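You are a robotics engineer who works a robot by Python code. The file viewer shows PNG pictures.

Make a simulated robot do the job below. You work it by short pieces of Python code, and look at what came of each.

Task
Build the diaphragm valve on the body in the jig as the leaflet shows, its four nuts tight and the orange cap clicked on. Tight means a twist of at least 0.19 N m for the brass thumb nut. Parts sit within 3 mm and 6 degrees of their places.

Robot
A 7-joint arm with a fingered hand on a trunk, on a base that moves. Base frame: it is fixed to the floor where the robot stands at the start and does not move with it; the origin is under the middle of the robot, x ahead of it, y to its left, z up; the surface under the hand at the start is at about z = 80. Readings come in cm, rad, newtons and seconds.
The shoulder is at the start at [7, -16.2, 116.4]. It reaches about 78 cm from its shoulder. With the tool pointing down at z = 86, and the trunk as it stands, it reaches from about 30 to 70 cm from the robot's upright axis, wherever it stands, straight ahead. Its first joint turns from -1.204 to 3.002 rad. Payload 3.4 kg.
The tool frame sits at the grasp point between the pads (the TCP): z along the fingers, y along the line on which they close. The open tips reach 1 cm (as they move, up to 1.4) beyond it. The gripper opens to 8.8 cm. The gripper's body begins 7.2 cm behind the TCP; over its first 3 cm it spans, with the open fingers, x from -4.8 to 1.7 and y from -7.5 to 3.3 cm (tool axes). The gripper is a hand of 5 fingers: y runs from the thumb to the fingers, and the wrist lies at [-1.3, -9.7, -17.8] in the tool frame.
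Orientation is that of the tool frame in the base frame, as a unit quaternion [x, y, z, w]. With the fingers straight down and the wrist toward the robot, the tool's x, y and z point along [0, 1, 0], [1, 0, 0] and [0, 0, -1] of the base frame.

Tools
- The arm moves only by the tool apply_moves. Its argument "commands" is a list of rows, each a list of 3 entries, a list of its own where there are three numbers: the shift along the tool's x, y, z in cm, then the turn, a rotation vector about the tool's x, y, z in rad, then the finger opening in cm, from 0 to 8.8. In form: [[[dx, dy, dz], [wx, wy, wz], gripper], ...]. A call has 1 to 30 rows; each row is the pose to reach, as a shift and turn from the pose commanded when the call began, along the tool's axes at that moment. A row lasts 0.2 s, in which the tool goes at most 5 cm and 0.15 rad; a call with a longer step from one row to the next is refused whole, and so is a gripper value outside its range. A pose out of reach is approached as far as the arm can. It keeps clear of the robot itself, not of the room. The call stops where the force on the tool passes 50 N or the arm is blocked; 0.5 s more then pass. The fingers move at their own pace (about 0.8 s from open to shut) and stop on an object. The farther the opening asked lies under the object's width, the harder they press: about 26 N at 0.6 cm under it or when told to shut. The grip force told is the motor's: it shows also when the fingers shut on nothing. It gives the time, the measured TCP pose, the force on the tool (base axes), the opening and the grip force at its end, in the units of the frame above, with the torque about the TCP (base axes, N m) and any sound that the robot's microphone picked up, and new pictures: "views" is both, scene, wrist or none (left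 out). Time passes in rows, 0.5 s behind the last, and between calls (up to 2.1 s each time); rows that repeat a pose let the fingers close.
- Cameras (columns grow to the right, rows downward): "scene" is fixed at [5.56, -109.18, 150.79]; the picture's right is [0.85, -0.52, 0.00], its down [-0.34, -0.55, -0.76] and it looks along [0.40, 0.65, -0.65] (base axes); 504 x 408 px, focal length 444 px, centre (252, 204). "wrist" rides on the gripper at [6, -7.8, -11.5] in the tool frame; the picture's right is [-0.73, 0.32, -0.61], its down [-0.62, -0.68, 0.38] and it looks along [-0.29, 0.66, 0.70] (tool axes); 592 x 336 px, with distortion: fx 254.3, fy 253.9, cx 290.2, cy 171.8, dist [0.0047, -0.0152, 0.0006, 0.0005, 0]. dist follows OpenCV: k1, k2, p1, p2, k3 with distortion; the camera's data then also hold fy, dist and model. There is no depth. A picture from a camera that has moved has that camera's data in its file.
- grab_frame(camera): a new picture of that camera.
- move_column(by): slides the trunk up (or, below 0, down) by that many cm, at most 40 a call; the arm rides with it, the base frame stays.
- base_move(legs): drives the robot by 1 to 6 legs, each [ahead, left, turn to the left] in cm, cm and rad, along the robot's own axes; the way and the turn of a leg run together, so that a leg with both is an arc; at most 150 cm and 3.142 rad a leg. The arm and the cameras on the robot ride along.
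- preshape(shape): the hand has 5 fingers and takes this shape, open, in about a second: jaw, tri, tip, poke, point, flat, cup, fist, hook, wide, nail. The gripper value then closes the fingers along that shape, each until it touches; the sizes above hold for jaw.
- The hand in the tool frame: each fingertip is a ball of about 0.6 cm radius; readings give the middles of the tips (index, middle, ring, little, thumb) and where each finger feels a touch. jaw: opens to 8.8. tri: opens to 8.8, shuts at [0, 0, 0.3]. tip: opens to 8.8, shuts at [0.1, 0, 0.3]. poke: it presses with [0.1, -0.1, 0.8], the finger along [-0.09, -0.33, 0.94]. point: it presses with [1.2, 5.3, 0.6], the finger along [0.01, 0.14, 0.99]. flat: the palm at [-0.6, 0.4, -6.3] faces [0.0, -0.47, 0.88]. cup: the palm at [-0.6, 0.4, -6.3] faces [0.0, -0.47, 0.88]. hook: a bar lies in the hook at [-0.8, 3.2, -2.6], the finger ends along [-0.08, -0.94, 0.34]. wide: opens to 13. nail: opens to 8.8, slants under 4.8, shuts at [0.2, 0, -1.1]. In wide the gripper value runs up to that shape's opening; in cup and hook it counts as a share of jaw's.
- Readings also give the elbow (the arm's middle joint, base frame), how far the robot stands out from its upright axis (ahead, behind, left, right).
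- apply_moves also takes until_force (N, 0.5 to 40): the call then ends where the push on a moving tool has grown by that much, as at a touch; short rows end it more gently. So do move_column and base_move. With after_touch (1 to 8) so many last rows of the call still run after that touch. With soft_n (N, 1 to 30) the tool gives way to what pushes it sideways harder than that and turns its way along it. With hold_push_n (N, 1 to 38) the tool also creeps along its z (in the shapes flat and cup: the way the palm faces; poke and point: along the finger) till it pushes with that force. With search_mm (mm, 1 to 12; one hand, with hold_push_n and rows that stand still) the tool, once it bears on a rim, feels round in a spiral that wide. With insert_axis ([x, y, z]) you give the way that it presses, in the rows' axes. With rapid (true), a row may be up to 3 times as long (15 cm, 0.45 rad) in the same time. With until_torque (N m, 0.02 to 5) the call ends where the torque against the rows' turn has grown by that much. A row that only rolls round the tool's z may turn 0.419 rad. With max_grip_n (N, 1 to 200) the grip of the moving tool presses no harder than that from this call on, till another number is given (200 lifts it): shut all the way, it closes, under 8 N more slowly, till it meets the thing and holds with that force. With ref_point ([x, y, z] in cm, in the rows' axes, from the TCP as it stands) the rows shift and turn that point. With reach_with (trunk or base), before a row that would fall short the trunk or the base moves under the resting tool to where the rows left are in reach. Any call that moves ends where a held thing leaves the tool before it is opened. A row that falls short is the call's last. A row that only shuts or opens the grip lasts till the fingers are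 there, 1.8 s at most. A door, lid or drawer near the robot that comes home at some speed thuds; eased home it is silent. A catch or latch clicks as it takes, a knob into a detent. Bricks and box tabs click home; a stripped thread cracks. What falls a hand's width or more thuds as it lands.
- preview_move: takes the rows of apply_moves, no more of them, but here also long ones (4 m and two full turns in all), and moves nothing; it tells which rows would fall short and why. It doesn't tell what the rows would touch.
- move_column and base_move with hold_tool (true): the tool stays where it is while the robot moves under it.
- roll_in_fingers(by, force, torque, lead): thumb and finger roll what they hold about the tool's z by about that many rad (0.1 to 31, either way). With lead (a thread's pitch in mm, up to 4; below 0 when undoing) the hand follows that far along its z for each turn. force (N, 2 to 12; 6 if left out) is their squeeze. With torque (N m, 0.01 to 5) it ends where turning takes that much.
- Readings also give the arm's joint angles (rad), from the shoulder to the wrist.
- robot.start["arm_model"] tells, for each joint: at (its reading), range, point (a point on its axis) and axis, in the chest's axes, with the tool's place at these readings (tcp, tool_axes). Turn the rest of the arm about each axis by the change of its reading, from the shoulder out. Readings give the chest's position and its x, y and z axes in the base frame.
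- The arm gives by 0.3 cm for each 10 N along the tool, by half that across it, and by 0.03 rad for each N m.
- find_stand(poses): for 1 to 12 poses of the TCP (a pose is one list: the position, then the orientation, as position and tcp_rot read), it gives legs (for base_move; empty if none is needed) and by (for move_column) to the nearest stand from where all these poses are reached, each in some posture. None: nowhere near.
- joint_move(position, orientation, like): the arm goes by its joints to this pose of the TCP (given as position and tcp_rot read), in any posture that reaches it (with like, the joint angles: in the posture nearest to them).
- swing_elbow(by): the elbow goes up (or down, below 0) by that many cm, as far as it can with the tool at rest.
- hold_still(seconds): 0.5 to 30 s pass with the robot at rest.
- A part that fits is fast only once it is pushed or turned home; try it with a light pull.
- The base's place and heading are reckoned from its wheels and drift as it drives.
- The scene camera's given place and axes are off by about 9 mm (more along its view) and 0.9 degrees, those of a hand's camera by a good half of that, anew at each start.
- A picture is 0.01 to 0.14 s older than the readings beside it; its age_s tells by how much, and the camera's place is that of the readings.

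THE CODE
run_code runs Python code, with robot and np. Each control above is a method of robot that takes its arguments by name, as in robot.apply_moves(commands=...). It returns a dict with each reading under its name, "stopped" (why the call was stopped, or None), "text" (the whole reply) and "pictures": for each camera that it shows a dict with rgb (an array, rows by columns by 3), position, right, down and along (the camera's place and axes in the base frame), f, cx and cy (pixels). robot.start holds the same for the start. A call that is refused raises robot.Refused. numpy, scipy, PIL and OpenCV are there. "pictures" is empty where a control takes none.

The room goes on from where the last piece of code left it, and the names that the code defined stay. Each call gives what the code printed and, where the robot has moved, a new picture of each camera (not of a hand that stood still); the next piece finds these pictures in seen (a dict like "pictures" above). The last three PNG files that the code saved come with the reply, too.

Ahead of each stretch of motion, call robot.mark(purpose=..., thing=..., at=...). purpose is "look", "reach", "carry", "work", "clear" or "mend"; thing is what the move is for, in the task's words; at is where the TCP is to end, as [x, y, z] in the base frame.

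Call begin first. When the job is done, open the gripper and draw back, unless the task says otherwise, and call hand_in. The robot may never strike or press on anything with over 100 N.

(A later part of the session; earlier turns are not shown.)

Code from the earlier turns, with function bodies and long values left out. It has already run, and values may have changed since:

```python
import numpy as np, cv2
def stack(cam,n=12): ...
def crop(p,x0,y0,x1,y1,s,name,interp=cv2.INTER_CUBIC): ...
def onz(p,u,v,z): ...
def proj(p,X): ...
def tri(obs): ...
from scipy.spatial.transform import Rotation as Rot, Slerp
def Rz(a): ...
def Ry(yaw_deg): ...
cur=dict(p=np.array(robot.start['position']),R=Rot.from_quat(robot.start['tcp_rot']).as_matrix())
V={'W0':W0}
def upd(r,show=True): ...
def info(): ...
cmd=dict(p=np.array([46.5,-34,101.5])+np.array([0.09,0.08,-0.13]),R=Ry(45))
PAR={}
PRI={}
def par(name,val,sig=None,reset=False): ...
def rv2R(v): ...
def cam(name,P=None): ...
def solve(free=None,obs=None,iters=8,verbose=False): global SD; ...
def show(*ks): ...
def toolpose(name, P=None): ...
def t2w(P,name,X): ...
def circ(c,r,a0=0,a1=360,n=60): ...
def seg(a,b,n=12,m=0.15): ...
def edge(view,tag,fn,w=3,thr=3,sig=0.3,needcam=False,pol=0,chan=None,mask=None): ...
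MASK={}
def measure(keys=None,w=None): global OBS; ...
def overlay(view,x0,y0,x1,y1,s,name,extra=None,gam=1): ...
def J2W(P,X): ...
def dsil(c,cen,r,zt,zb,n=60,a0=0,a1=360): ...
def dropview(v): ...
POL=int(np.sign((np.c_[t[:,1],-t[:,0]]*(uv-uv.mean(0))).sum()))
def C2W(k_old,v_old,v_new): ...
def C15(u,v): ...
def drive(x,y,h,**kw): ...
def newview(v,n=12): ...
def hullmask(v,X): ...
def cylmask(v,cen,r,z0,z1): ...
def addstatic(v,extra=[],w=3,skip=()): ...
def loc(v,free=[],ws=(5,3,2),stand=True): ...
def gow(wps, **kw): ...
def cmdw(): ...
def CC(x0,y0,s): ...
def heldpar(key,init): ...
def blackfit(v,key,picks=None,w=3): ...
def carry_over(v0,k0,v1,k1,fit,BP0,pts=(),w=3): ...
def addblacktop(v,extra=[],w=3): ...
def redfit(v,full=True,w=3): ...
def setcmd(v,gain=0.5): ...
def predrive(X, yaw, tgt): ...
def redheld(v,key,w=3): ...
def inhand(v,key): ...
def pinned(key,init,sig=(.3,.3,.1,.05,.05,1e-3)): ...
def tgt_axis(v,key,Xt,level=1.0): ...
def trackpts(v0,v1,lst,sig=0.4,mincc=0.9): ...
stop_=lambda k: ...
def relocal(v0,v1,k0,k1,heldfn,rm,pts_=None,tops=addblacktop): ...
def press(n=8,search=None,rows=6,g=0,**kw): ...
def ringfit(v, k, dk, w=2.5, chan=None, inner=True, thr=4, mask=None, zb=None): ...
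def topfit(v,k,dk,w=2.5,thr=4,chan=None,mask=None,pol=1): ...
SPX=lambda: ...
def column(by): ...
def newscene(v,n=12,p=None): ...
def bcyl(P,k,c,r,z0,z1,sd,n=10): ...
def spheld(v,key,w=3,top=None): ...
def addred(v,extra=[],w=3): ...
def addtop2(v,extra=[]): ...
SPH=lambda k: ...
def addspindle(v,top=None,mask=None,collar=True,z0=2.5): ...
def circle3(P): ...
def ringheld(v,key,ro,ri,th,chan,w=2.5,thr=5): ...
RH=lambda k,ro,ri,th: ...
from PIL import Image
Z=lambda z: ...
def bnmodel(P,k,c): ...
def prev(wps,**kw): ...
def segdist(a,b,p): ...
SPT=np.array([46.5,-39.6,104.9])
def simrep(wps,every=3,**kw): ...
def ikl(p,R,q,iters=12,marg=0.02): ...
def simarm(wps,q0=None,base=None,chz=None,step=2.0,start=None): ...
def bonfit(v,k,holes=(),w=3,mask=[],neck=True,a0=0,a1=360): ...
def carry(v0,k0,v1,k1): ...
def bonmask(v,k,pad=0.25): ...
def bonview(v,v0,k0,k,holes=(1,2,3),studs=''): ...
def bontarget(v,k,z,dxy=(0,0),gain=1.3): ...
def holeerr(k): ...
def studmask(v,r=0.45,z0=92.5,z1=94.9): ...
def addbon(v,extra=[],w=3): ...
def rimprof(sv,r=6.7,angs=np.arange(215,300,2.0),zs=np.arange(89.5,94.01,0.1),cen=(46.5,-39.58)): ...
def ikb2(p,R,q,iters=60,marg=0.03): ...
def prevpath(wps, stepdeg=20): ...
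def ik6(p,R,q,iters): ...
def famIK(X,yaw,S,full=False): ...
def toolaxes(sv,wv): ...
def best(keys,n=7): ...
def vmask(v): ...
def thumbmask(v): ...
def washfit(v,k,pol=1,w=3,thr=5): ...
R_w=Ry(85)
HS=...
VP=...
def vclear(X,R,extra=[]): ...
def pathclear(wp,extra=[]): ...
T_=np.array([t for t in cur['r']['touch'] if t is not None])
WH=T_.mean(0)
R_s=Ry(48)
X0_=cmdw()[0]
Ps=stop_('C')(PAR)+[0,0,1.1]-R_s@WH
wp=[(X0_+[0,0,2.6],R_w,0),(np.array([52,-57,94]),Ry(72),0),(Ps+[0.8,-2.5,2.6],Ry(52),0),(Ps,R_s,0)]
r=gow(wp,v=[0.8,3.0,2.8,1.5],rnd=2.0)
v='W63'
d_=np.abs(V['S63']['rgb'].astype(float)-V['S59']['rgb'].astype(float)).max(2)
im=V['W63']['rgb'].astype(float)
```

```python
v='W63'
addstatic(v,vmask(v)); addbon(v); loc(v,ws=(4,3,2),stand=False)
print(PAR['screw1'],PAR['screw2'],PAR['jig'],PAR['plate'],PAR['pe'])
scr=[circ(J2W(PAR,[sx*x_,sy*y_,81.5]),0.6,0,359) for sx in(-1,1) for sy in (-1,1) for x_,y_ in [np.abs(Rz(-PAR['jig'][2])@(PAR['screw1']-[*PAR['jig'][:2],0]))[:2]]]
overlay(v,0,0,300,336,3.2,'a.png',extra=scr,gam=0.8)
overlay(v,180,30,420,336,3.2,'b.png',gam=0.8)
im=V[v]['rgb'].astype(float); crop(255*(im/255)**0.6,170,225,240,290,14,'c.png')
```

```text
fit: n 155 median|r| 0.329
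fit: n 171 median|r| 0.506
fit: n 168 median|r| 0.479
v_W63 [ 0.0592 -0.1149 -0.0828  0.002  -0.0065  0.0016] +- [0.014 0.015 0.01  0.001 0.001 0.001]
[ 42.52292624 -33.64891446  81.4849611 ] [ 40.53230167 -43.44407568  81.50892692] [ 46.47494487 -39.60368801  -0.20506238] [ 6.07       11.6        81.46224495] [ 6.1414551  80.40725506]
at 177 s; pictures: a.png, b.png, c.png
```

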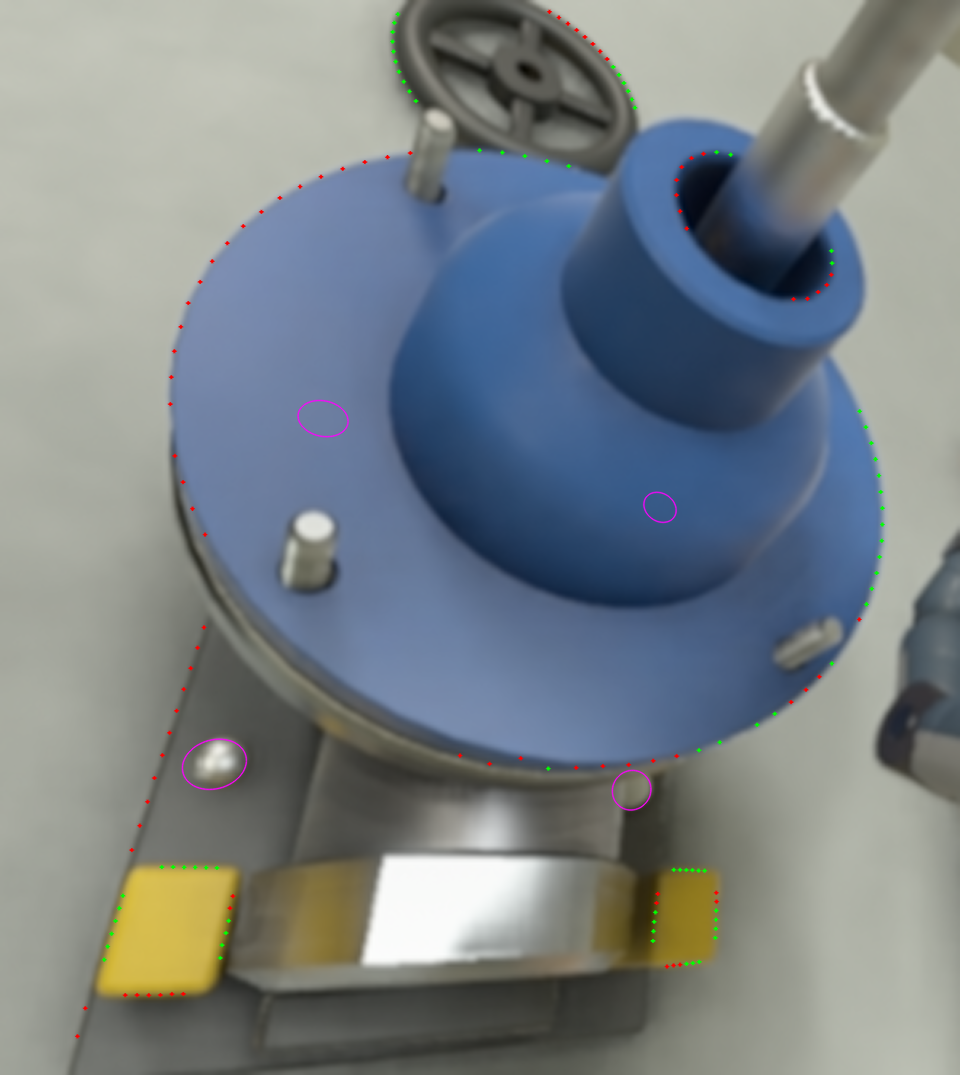

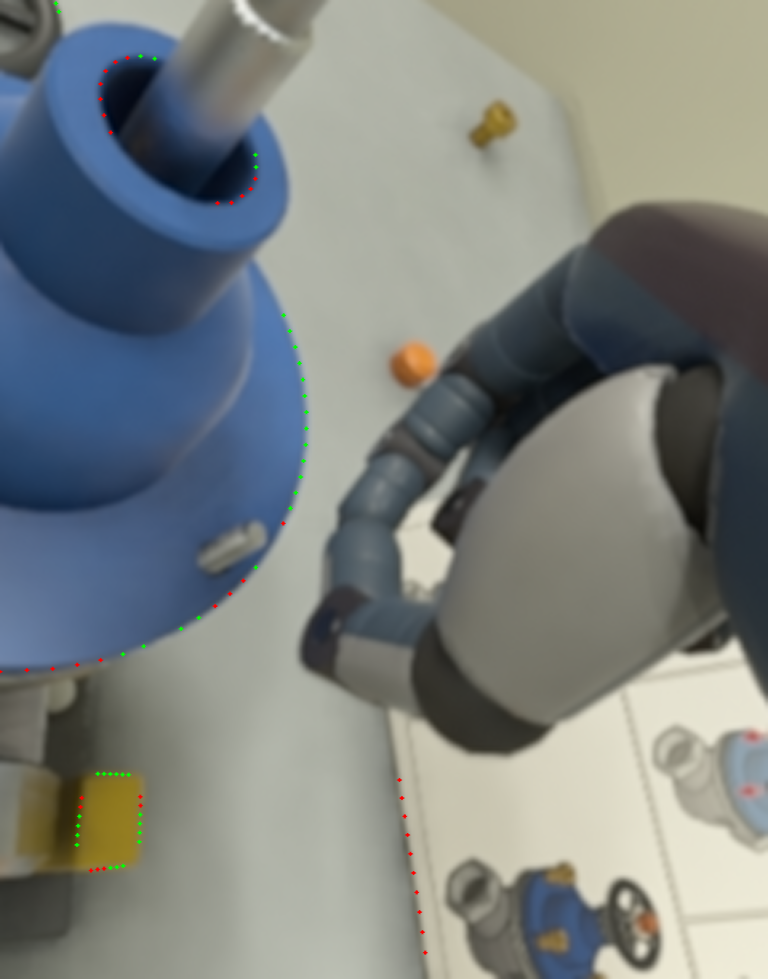

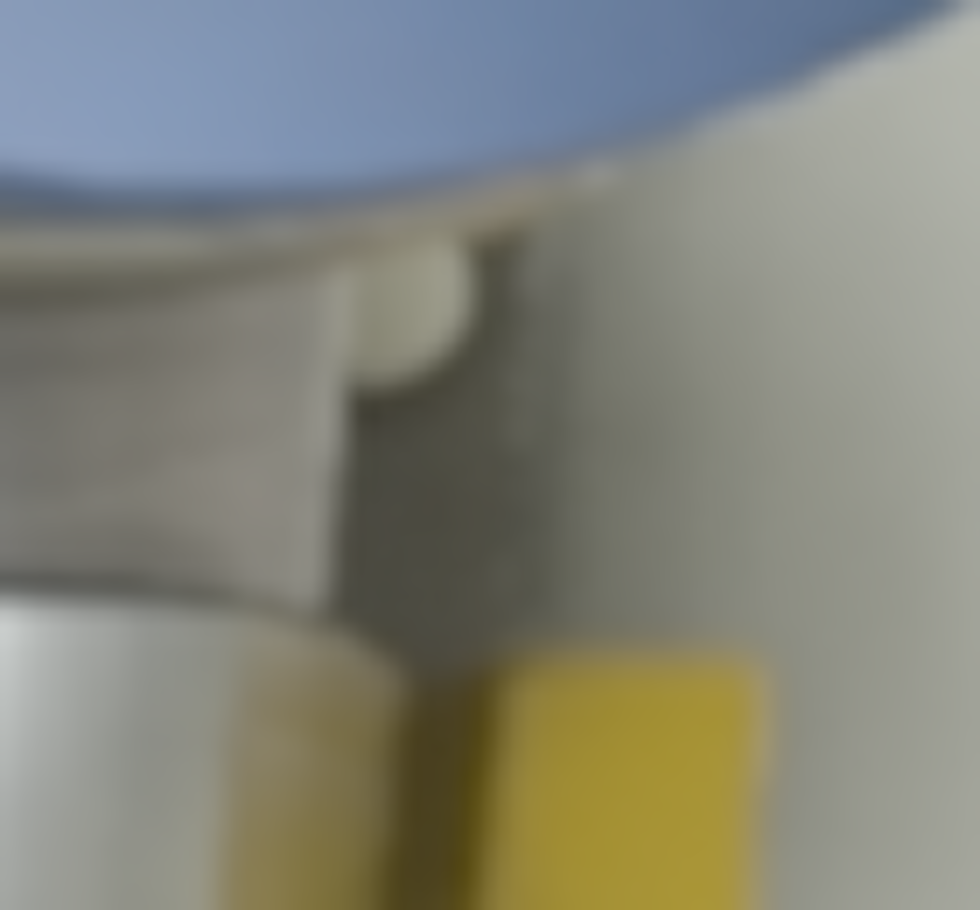

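```python
dropview('W63') if False else None
from scipy.ndimage import gaussian_filter
d_=(V['S63']['rgb'].astype(float)-V['S59']['rgb'].astype(float)).mean(2); hp=np.abs(gaussian_filter(d_,0.8)-gaussian_filter(d_,3))
crop(np.repeat(np.clip(hp*25,0,255)[...,None],3,2),0,0,504,408,2,'a.png')
def ortho(v,z=80.3,x=(20,100),y=(-95,12),s=8):
    c=cam(v); xs=np.arange(x[1],x[0],-1/s); ys=np.arange(y[1],y[0],-1/s); Xg,Yg=np.meshgrid(xs,ys,indexing='ij')
    P=np.c_[Xg.ravel(),Yg.ravel(),np.full(Xg.size,z)]; uv=proj(c,P); d=(P-c['position']); zc=d@c['along']
    ok=(zc>0)&(np.linalg.norm(d,axis=1)<2.2*zc); uv[~ok]=-100
    return cv2.remap(V[v]['rgb'].astype(np.float32),uv[:,0].reshape(Xg.shape).astype(np.float32),uv[:,1].reshape(Xg.shape).astype(np.float32),cv2.INTER_CUBIC)
Image.fromarray(np.clip(np.concatenate([ortho('S63'),ortho('W63')],0),0,255).astype(np.uint8)).save('b.png')
```

```text
at 177 s; pictures: a.png, b.png
```

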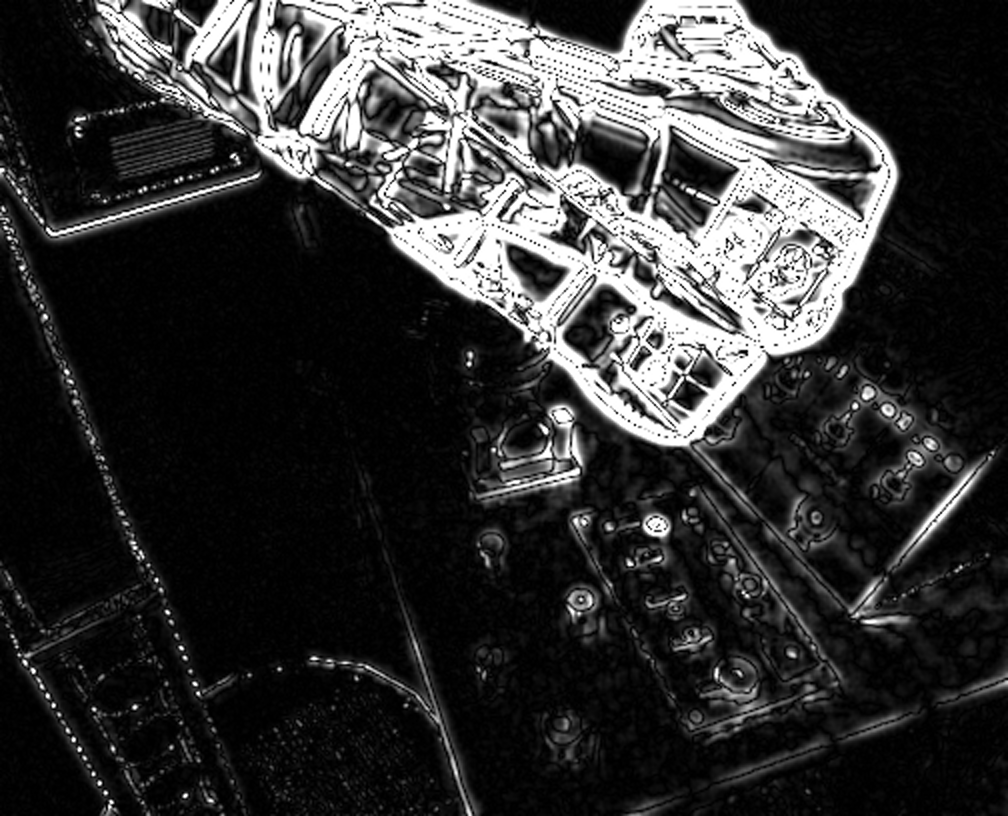

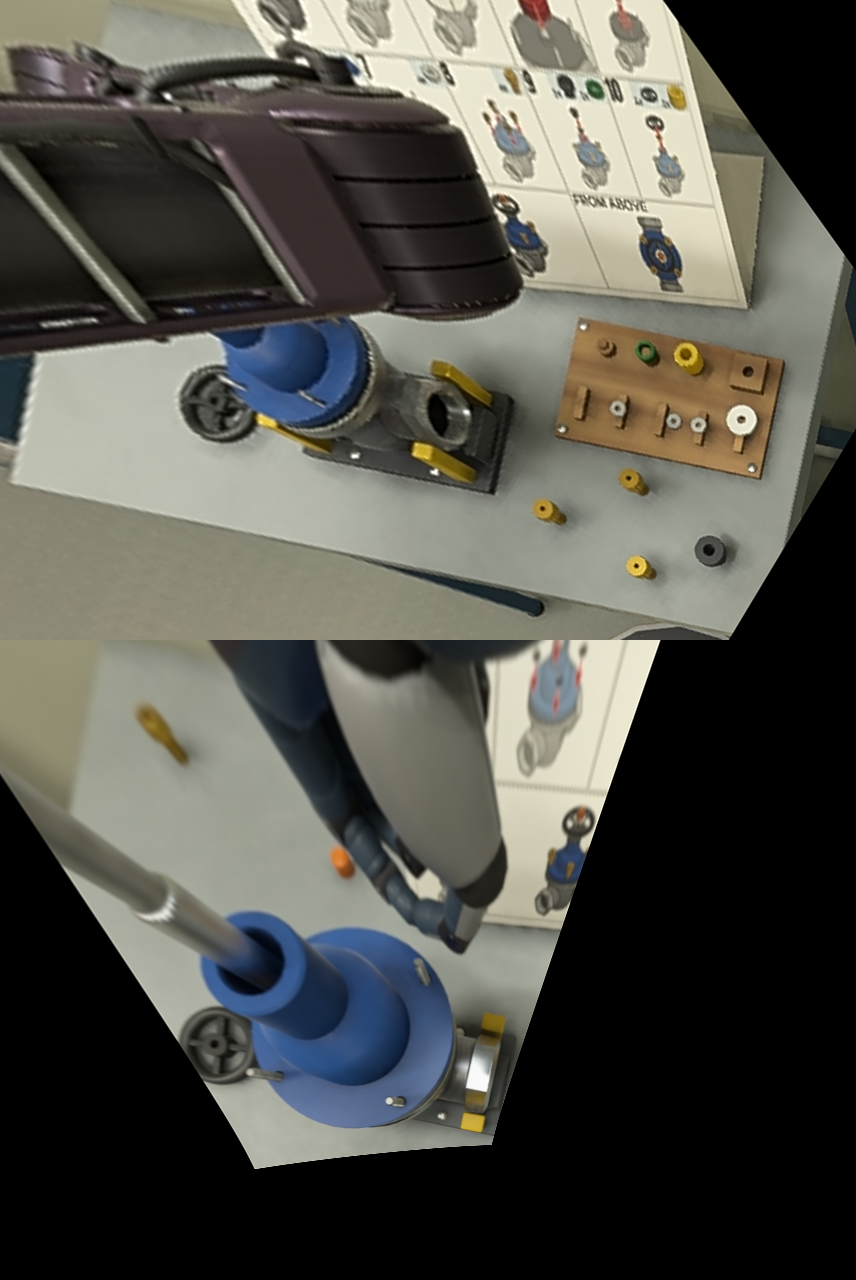

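```python
setcmd('W63',0)
wp=[(np.array([54,-46,98.5]),Ry(65),2.0),(np.array([60,-38,98]),Ry(115),2.8)]
pathclear(wp)
robot.mark(purpose='mend',thing='washer',at=[60,-38,98])
r=gow(wp,v=2.5,rnd=2.0); info()
newview('W64'); v='W64'; MASK[v]=thumbmask(v); newscene('S64')
im=V[v]['rgb'].astype(float); crop(255*(im/255)**0.8,0,0,420,336,2.6,'a.png')
```

```text
clear [(2.9, 5), (6.2, 5)] elbow 29.6 fore 17.5
t 180.1 p [60.39, -38.13, 97.99] ypr [114.82  -0.5    0.13] F [0.0, 0.3, -0.3] M [-0.02, -0.02, 0.02] g 2.75 0.0 stop None
    joints allow a turn about the tool's z of : [3.491, -0.349]
    shape nail
    fingertips [[0.09, 2.0, -1.04], [-0.76, -0.3, -3.93], [-2.17, -0.62, -4.67], [-3.0, -0.69, -5.21], [0.13, -1.95, -1.22]]
    joint angles [1.094, 0.358, -1.403, 1.063, 1.841, -1.166, -1.4]
    elbow [46.24, -63.02, 122.69]
    robot x, y, heading [10.04, -41.93, 0.102]
    chest position [10.02, -42.42, 135.87]
at 180 s; pictures: scene, wrist, a.png
```

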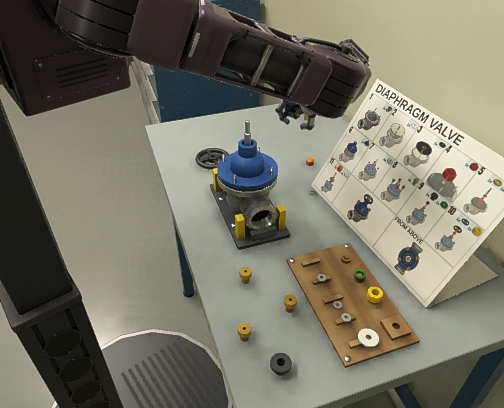

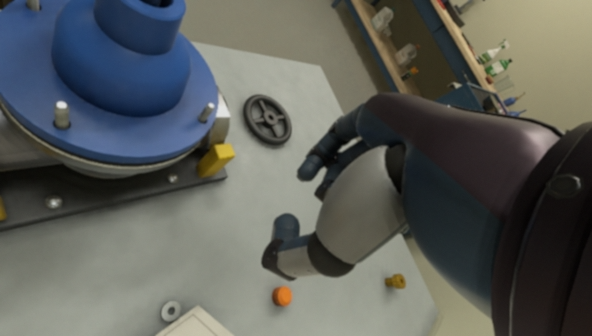

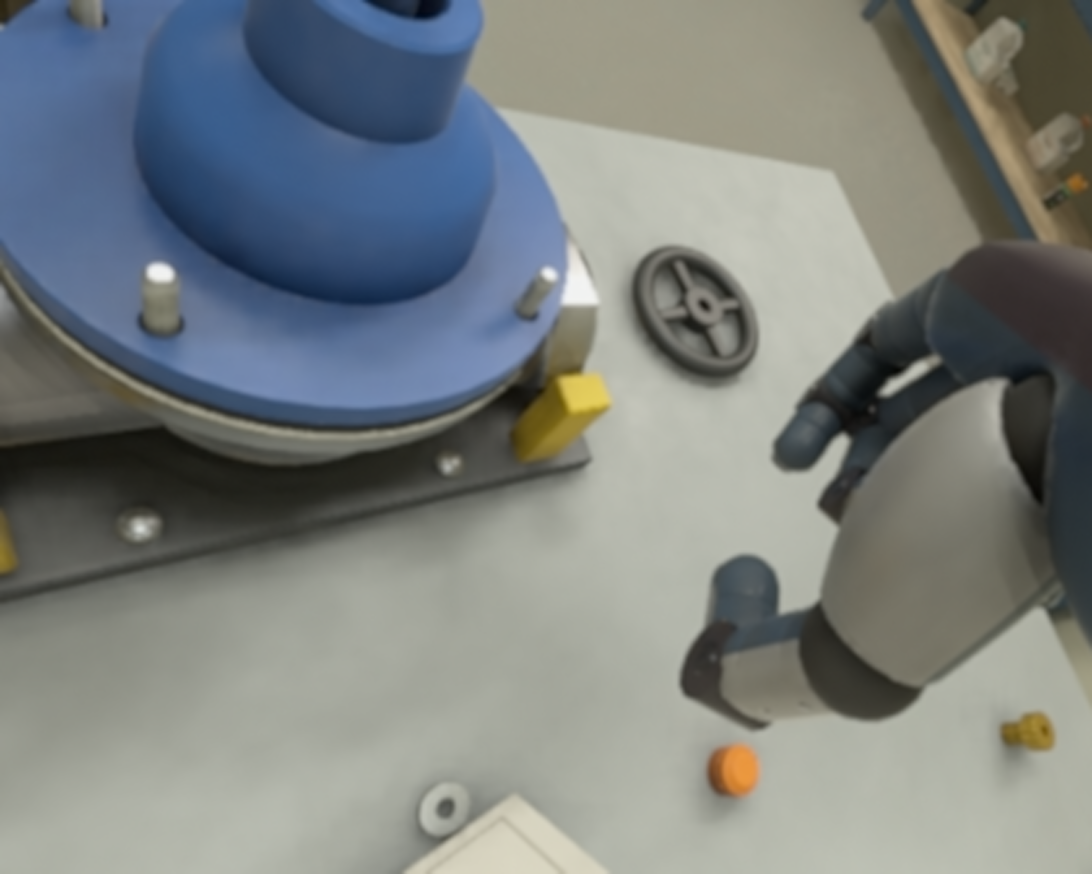

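```python
v='W64'; C=CC(0,0,2.6)
addstatic(v,vmask(v)); addbon(v); loc(v,ws=(4,3,2),stand=False)
Xw=onz(cam(v),*C(444,809),80.45); print(Xw, 'lBL',PAR['lBL'],'lBR',PAR['lBR'],'lTL',PAR['lTL'])
par('w1b',Xw,[1,1,0.15],reset=True)
edge(v,'w1b_o',lambda P,c:dsil(c,P['w1b'],P['wad'][0],P['w1b'][2],P['w1b'][2]-0.12,n=36),needcam=True,w=2,thr=4)
edge(v,'w1b_i',lambda P:circ(P['w1b'],P['wad'][1],n=20),w=1.5,thr=4,pol=POL)
for w in (2,1.5): measure(lambda k:k[1].startswith('w1b'),w=w); solve(free=['w1b'])
show('w1b'); print(onz(cam(v),*C(515,795),80.5),onz(cam(v),*C(405,873),80.5))
overlay(v,145,285,225,336,12,'a.png')
crop(V['S64'],295,175,335,210,22,'b.png')
o,R=toolpose(v); P_=t2w(PAR,v,V[v]['tips'])
overlay('S64',262,75,342,140,12,'c.png',extra=[circ(q,0.6,0,359) for q in P_],gam=0.7)
```

```text
fit: n 154 median|r| 0.19
fit: n 150 median|r| 0.172
fit: n 145 median|r| 0.144
v_W64 [-0.1144  0.0498 -0.047  -0.0044 -0.0026 -0.0068] +- [0.018 0.015 0.02  0.001 0.001 0.001]
[ 63.7484533  -42.14635029  80.45      ] lBL [ 65.19414507 -39.8831175   80.73512676] lBR [ 61.04639216 -81.64857447  80.80333017] lTL [ 80.07328113 -41.31066327 106.67179344]
fit: n 55 median|r| 0.161
fit: n 54 median|r| 0.17
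w1b [ 63.821 -42.034  80.126] +- [0.022 0.023 0.115]
[ 65.08520447 -39.91336688  80.5       ] [ 64.61410653 -44.13483267  80.5       ]
at 180 s; pictures: a.png, b.png, c.png
```

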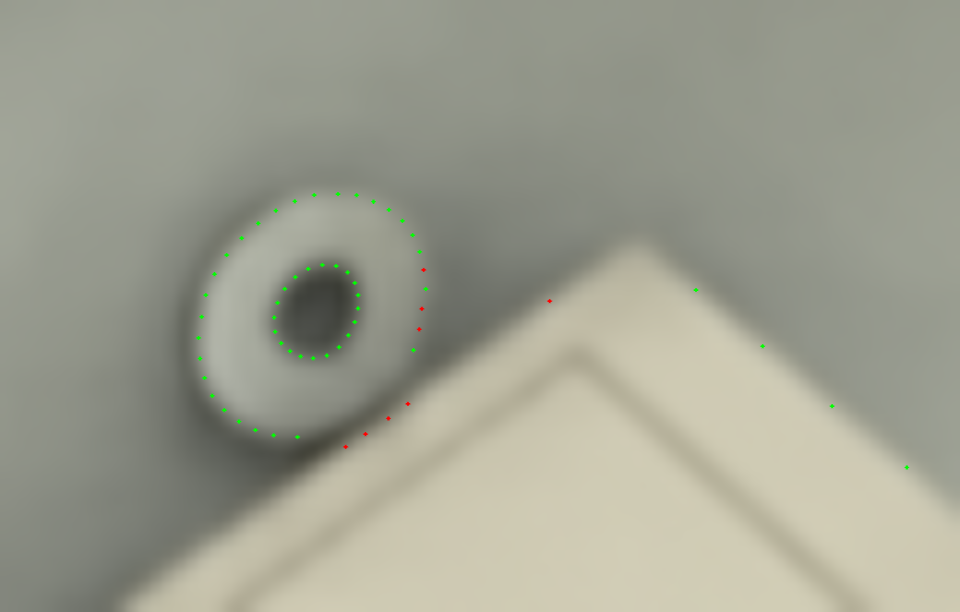

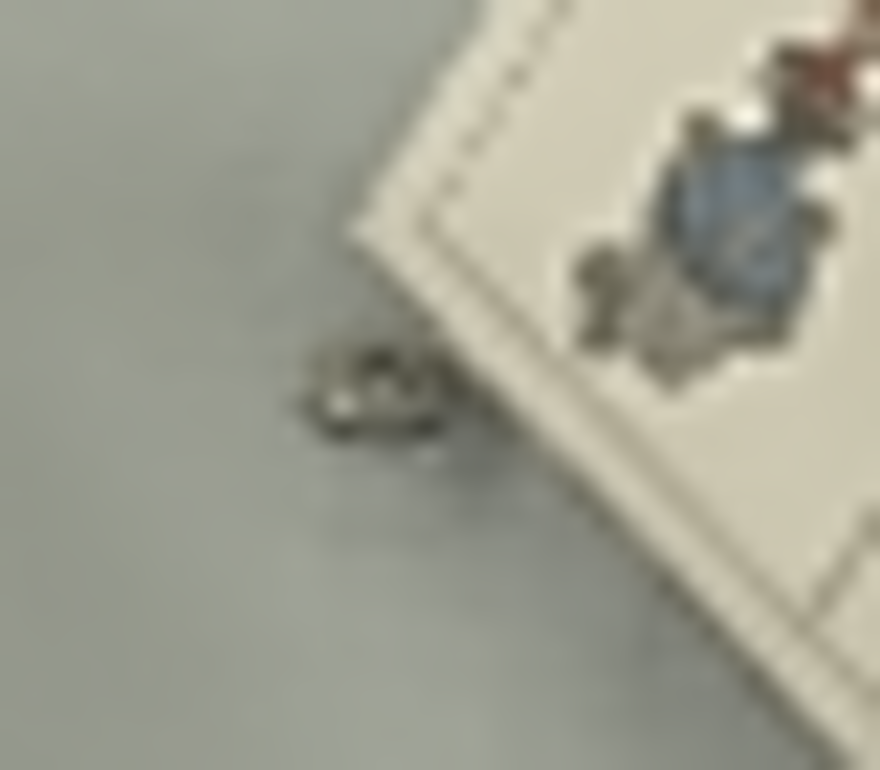

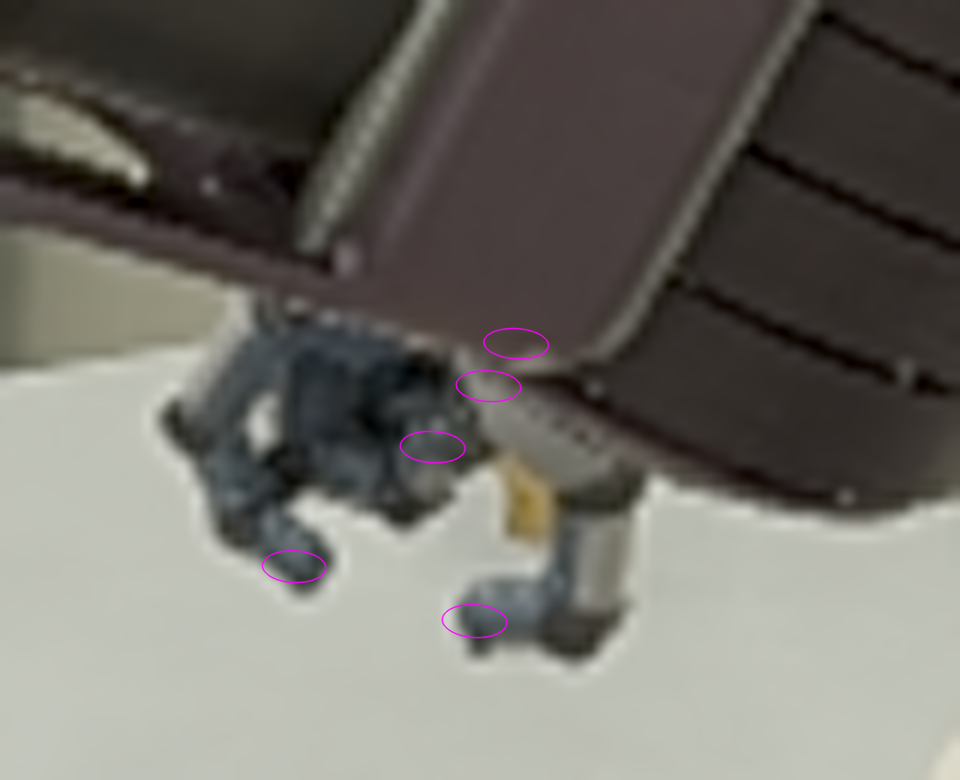

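```python
ps=stack('scene',60); pw=stack('wrist',40)
crop(255*(ps['rgb']/255.)**0.6,272,105,322,137,20,'a.png',interp=cv2.INTER_LANCZOS4)
crop(255*(pw['rgb']/255.)**0.55,255,140,345,285,7,'b.png',interp=cv2.INTER_LANCZOS4)
crop(255*(V['W63']['rgb']/255.)**0.55,262,160,332,250,11,'c.png',interp=cv2.INTER_LANCZOS4)
```

```text
at 180 s; pictures: a.png, b.png, c.png
```

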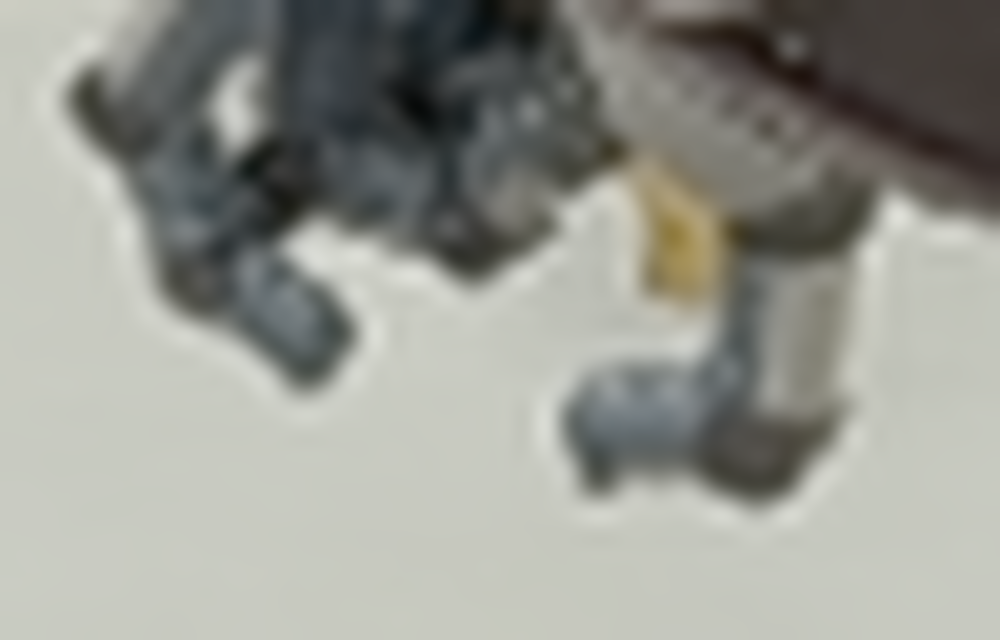

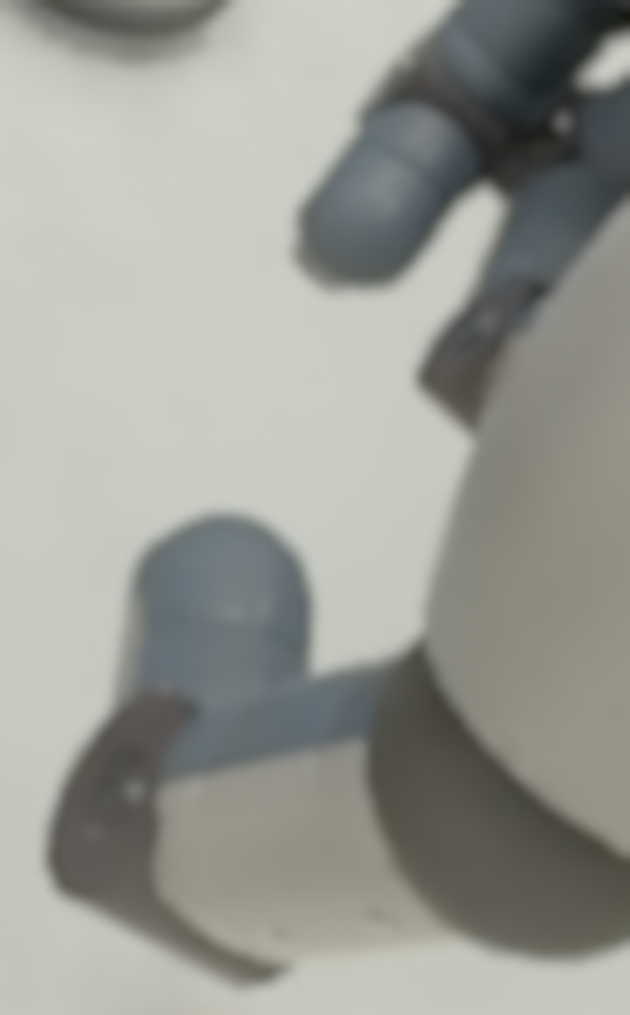

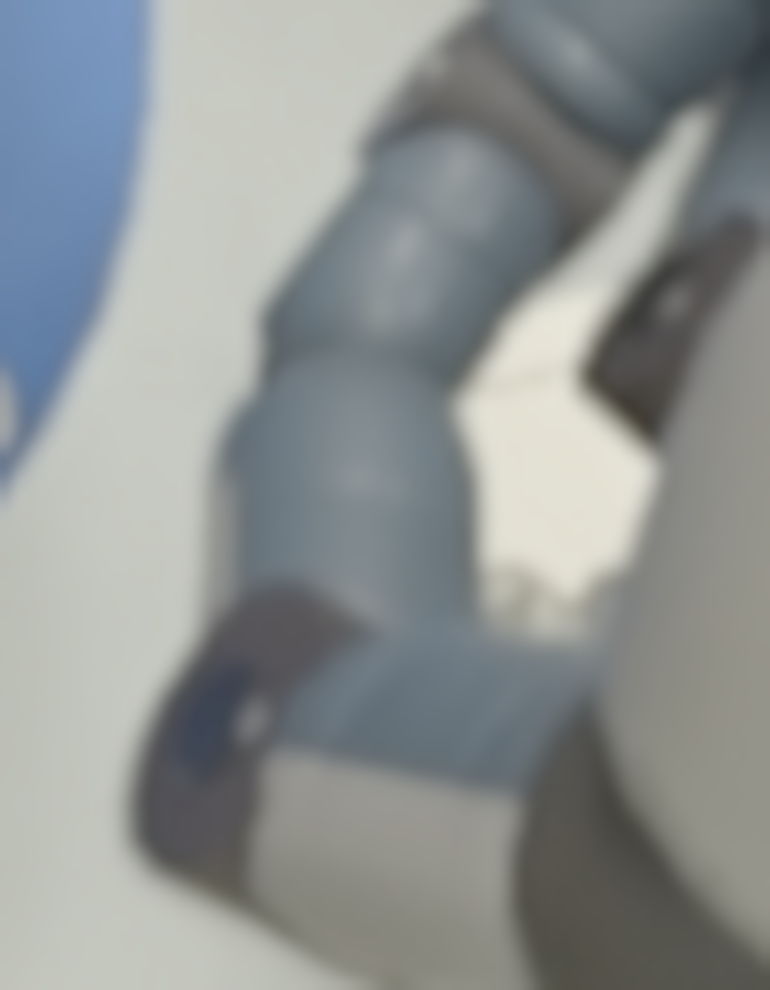

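```python
PAR['w1b'][:]=onz(cam('W64'),*proj(cam('W64'),PAR['w1b'])[0],80.45); print(PAR['w1b'])
NP=np.array([0.15,-0.08,-0.47])
LN=np.cross(PAR['lBR']-PAR['lBL'],PAR['lTL']-PAR['lBL']); LN/=np.linalg.norm(LN); LN*=np.sign(LN[2]); print(LN)
HS2=np.r_[HS,[[-0.8,0.9,-2.8,.65],[-2.1,0.7,-3.6,.65],[-3.1,0.6,-4.2,.65],[-3.1,-0.7,-5.2,.6],[0.1,-2,-1.2,.7],[0.1,2,-1,.6]]]
def lclear(X,R):
    P=HS2[:,:3]@R.T+X; d=(P-PAR['lBL'])@LN-HS2[:,3]; return round(d.min(),2),d.argmin()
R_t=Ry(81)@rv2R([0,np.radians(-16),0])
Xw=PAR['w1b'].copy(); Pt=np.array([Xw[0],Xw[1],80.27])-R_t@NP
print(lclear(Pt,R_t),vclear(Pt,R_t),lclear(Pt+[-2.8,0.3,0],Ry(81)),vclear(Pt+[-2.8,0.3,0],Ry(81)))
setcmd('W64',0)
wp=[(np.array([62.5,-41,88]),Ry(88)@rv2R([0,np.radians(-12),0]),2.8),(Pt+[0,0,1.8],R_t,2.8)]
pathclear(wp); print(prev(wp+[(Pt,R_t,2.8)])[:300])
robot.mark(purpose='mend',thing='washer',at=[float(x) for x in Pt])
r=gow(wp,v=[2.5,1.6],rnd=2.0); info()
newview('W65'); v='W65'; MASK[v]=thumbmask(v)
overlay(v,200,130,360,290,6,'a.png',extra=[circ(PAR['w1b'],0.88,0,359),seg(PAR['lBL'],PAR['lBR'],10,0)])
```

```text
[ 63.7593361  -42.09978435  80.45      ]
[-0.86209704  0.08643077  0.49931794]
(np.float64(0.17), np.int64(15)) (np.float64(2.891735321696608), np.int64(18)) (np.float64(0.88), np.int64(15)) (np.float64(3.072794931391528), np.int64(18))
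clear [(5.0, 18), (2.9, 18)] elbow 24.9 fore 16.9
every row is in reach
fingertips at the last pose, as now bent (base frame): [[64.3, -40.2, 80.8], [63.9, -42.5, 83.9], [65.0, -43.0, 84.9], [65.7, -43.2, 85.6], [63.7, -44.2, 80.9]]
t 182.4 p [64.27, -42.21, 81.65] ypr [ 81.12  -0.32 -16.01] F [-0.5, -1.2, 0.1] M [0.0, 0.0, -0.02] g 2.75 0.0 stop None
    joints allow a turn about the tool's z of : [0.175, -0.349]
    shape nail
    fingertips [[0.09, 2.0, -1.04], [-0.76, -0.3, -3.93], [-2.17, -0.62, -4.67], [-3.0, -0.69, -5.21], [0.13, -1.95, -1.22]]
    joint angles [0.752, 0.297, -1.316, 0.756, 1.688, -0.452, -1.421]
    elbow [40.46, -61.94, 114.49]
    robot x, y, heading [10.04, -41.93, 0.102]
    chest position [9.98, -42.44, 135.91]
at 182 s; pictures: scene, wrist, a.png
```

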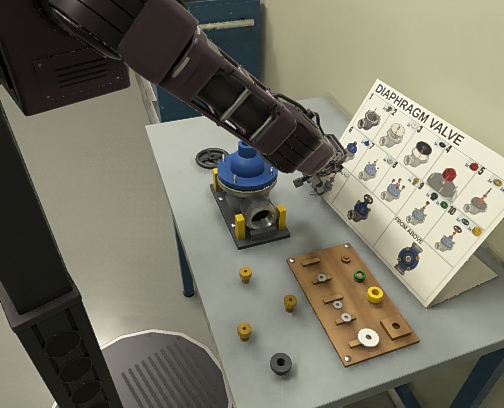

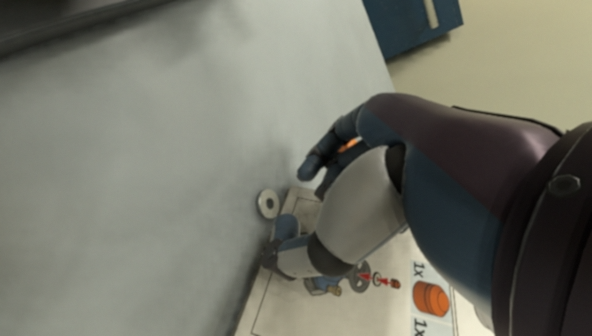

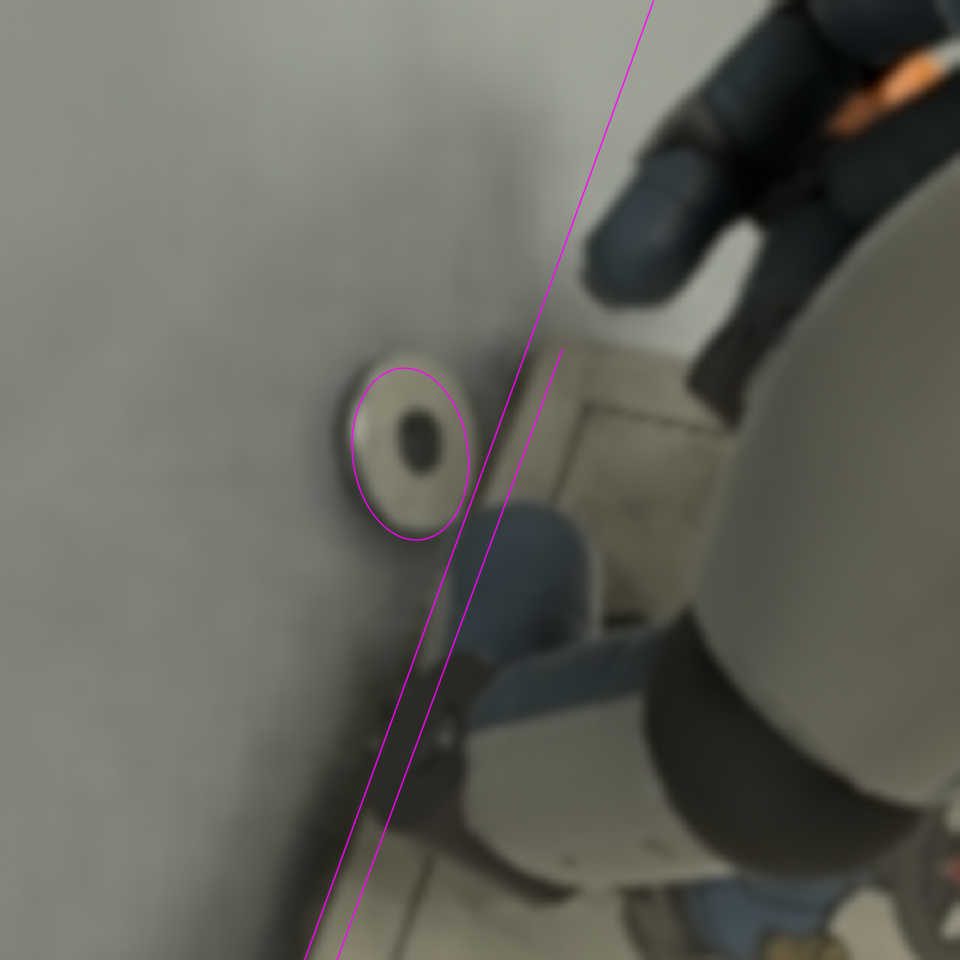

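```python
v='W65'
edge(v,'w1b_o',lambda P,c:dsil(c,P['w1b'],P['wad'][0],P['w1b'][2],P['w1b'][2]-0.12,n=36),needcam=True,w=2,thr=4,mask=[np.array([(277,185),(300,185),(280,240),(268,226)])])
edge(v,'w1b_i',lambda P:circ(P['w1b'],P['wad'][1],n=20),w=2.5,thr=4,pol=POL)
PRI['w1b']=(PAR['w1b'].copy(),np.array([.1,.1,.02])); PRI['v_W65']=(np.zeros(6),np.array([.15,.15,.07,.003,.003,.003]))
for w in (3,2,1.5): measure(lambda k:k[0]==v,w=w); solve(free=['w1b','v_W65'])
show('w1b','v_W65')
print(tri([(cam('W64'),*CC(145,285,12)(640,240)),(cam('W65'),*CC(200,130,6)(538,343))]))
o,R=toolpose(v); print(o,'w in tool',R.T@(PAR['w1b']-o), 'nail point',o+R@NP)
overlay(v,240,170,320,250,12,'a.png')
```

```text
fit: n 97 median|r| 0.217
fit: n 97 median|r| 0.171
fit: n 97 median|r| 0.174
w1b [ 63.763 -42.094  80.446] +- [0.008 0.007 0.02 ]
v_W65 [-0.0003 -0.1173 -0.0421 -0.001   0.0005 -0.0005] +- [0.054 0.051 0.051 0.003 0.003 0.003]
(array([ 65.09302227, -39.86933039,  80.34789886]), [array([-0.2,  0.7]), array([-0.1, -0.9])])
[ 63.96372657 -42.1925975   81.63201316] w in tool [0.53202306 0.05912371 1.08195001] nail point [ 63.68064432 -42.23183942  82.04204306]
at 182 s; pictures: a.png
```

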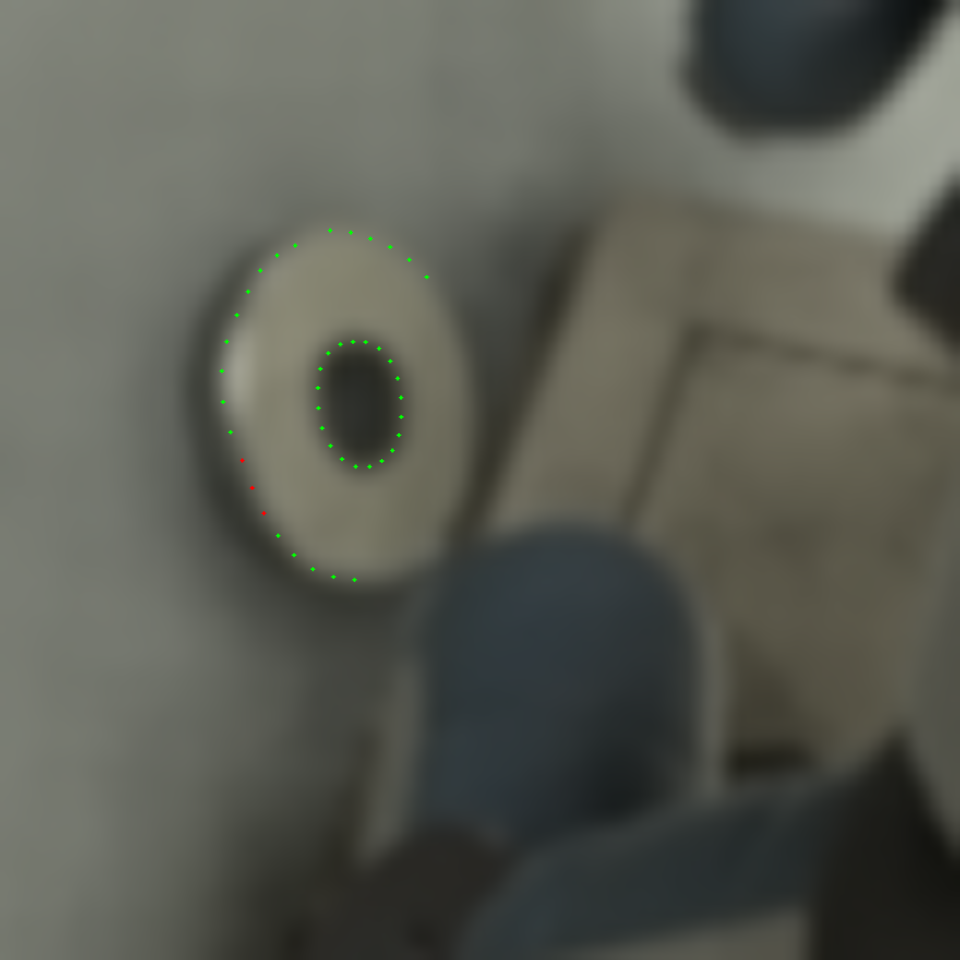

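```python
setcmd('W65',0.5); R_t=cmdw()[1]
Xw=PAR['w1b'].copy(); Pt=np.array([Xw[0]+0.15,Xw[1],80.27])-R_t@NP
r=gow([(Pt+[0,0,0.7],R_t,2.8),(Pt+[0,0,-0.35],R_t,2.8)],v=[0.45,0.2],rnd=1.0,until_force=2.0); print(r['fingertips'],r.get('touch'))
r=upd(robot.apply_moves(commands=[[[0,0,0],[0,0,0],0]],hold_push_n=2,max_grip_n=3)); cur['g']=0; print(r['fingertips'])
cmd['p']=cur['p'].copy()
newview('W66'); im=V['W66']['rgb']; crop(255*(im/255)**0.7,240,150,340,270,8,'a.png')
```

```text
t 184.9 p [64.57, -41.97, 79.61] ypr [ 81.12  -0.32 -16.01] F [0.1, 0.8, 0.0] M [-0.03, -0.02, 0.01] g 2.75 0.0 stop stopped in row 9: the force on the tool changed by as much as was asked; the commanded pose now lies on the row's line, as far along as the tool got
    joints allow a turn about the tool's z of : [0.175, 0.0]
    stopped in row 9 : the force on the tool changed by as much as was asked; the commanded pose now lies on the row's line, as far along as the tool got
[[0.09, 2.0, -1.04], [-0.76, -0.3, -3.93], [-2.17, -0.62, -4.67], [-2.98, -0.62, -5.15], [0.13, -1.95, -1.22]] None
t 186.4 p [64.6, -41.96, 79.66] ypr [ 81.12  -0.32 -16.01] F [-0.1, 0.4, 2.1] M [0.01, 0.02, 0.04] g 1.3 3.4 stop None
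    touch : [[0.43, 0.73, -0.69], None, None, None, [0.2, -0.97, -0.71]]
    joints allow a turn about the tool's z of : [0.175, 0.0]
[[0.19, 1.05, -1.1], [-0.72, -0.27, -4.46], [-2.11, -0.58, -5.12], [-3.13, -0.57, -5.5], [0.14, -1.42, -1.22]]
at 186 s; pictures: scene, wrist, a.png
```

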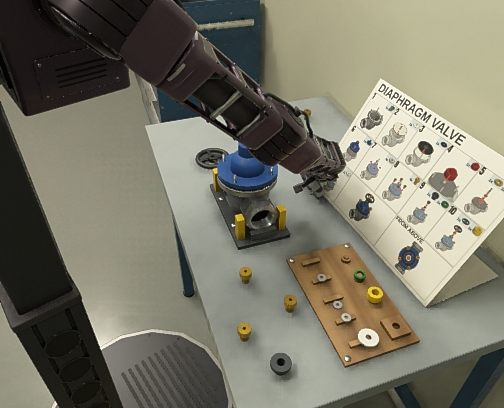

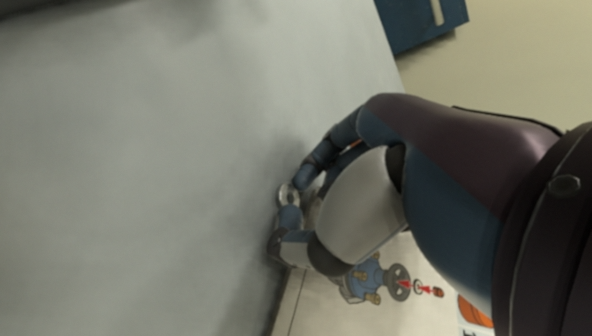

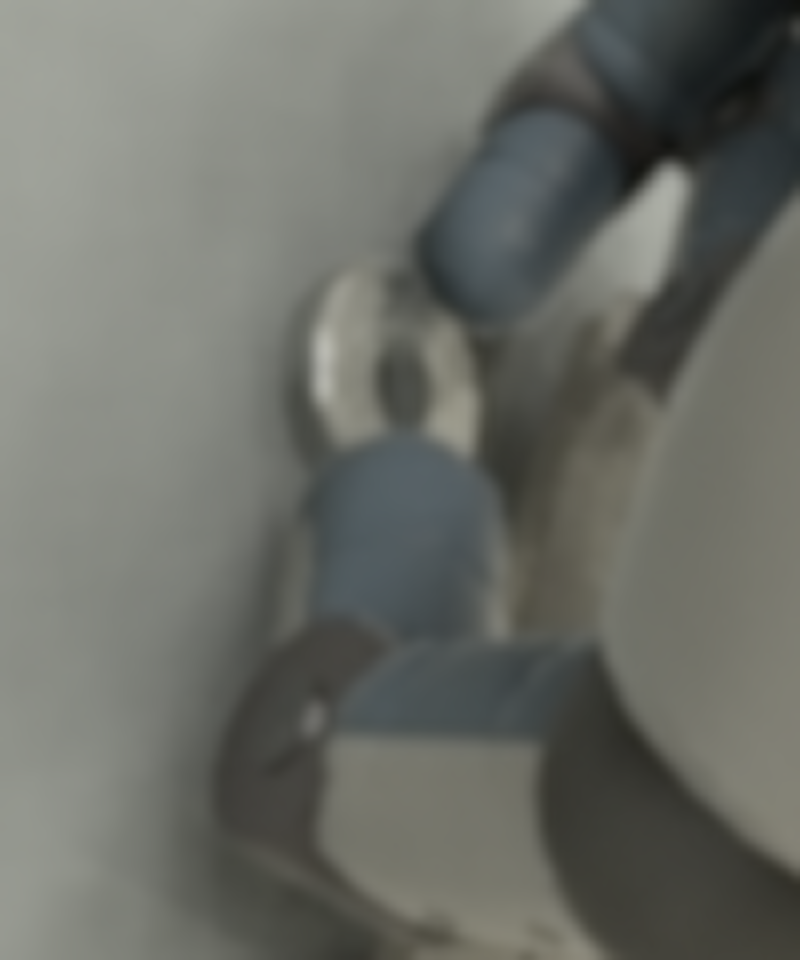

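```python
WH=np.array([t for t in r['touch'] if t is not None]).mean(0)
pc,Rc=cmdw(); Xc=pc+Rc@WH; print(Xc)
R_u=Ry(84); X1=Xc+[-3.4,0.5,0.0]
Rm=Rc@rv2R(0.4*Rot.from_matrix(Rc.T@R_u).as_rotvec())
wp=[(Xc+[-1.5,0.2,0.15]-Rm@WH,Rm,0),(X1+[0,0,0.1]-R_u@WH,R_u,0)]
print([lclear(w[0],w[1]) for w in wp]); pathclear(wp)
r=gow(wp,v=0.6,w=0.05,rnd=1.2); print(r['fingertips'])
newview('W67'); im=V['W67']['rgb']; crop(255*(im/255)**0.7,240,150,340,270,8,'a.png')
```

```text
[ 63.76983242 -41.87019321  80.24575753]
[(np.float64(0.66), np.int64(15)), (np.float64(1.39), np.int64(15))]
clear [(2.8, 18), (2.8, 18)] elbow 18.4 fore 14.9
t 188.0 p [61.27, -41.6, 79.79] ypr [83.58  0.02 -1.72] F [0.2, 0.1, 0.4] M [0.01, 0.01, 0.0] g 1.17 2.8 stop None
    touch : [[0.49, 0.61, -0.5], None, None, None, [0.34, -1.02, -0.6]]
    joints allow a turn about the tool's z of : [0.0, 0.0]
[[0.2, 1.02, -1.02], [-0.68, -0.36, -4.52], [-2.11, -0.58, -5.12], [-3.13, -0.57, -5.5], [0.14, -1.42, -1.22]]
at 188 s; pictures: scene, wrist, a.png
```

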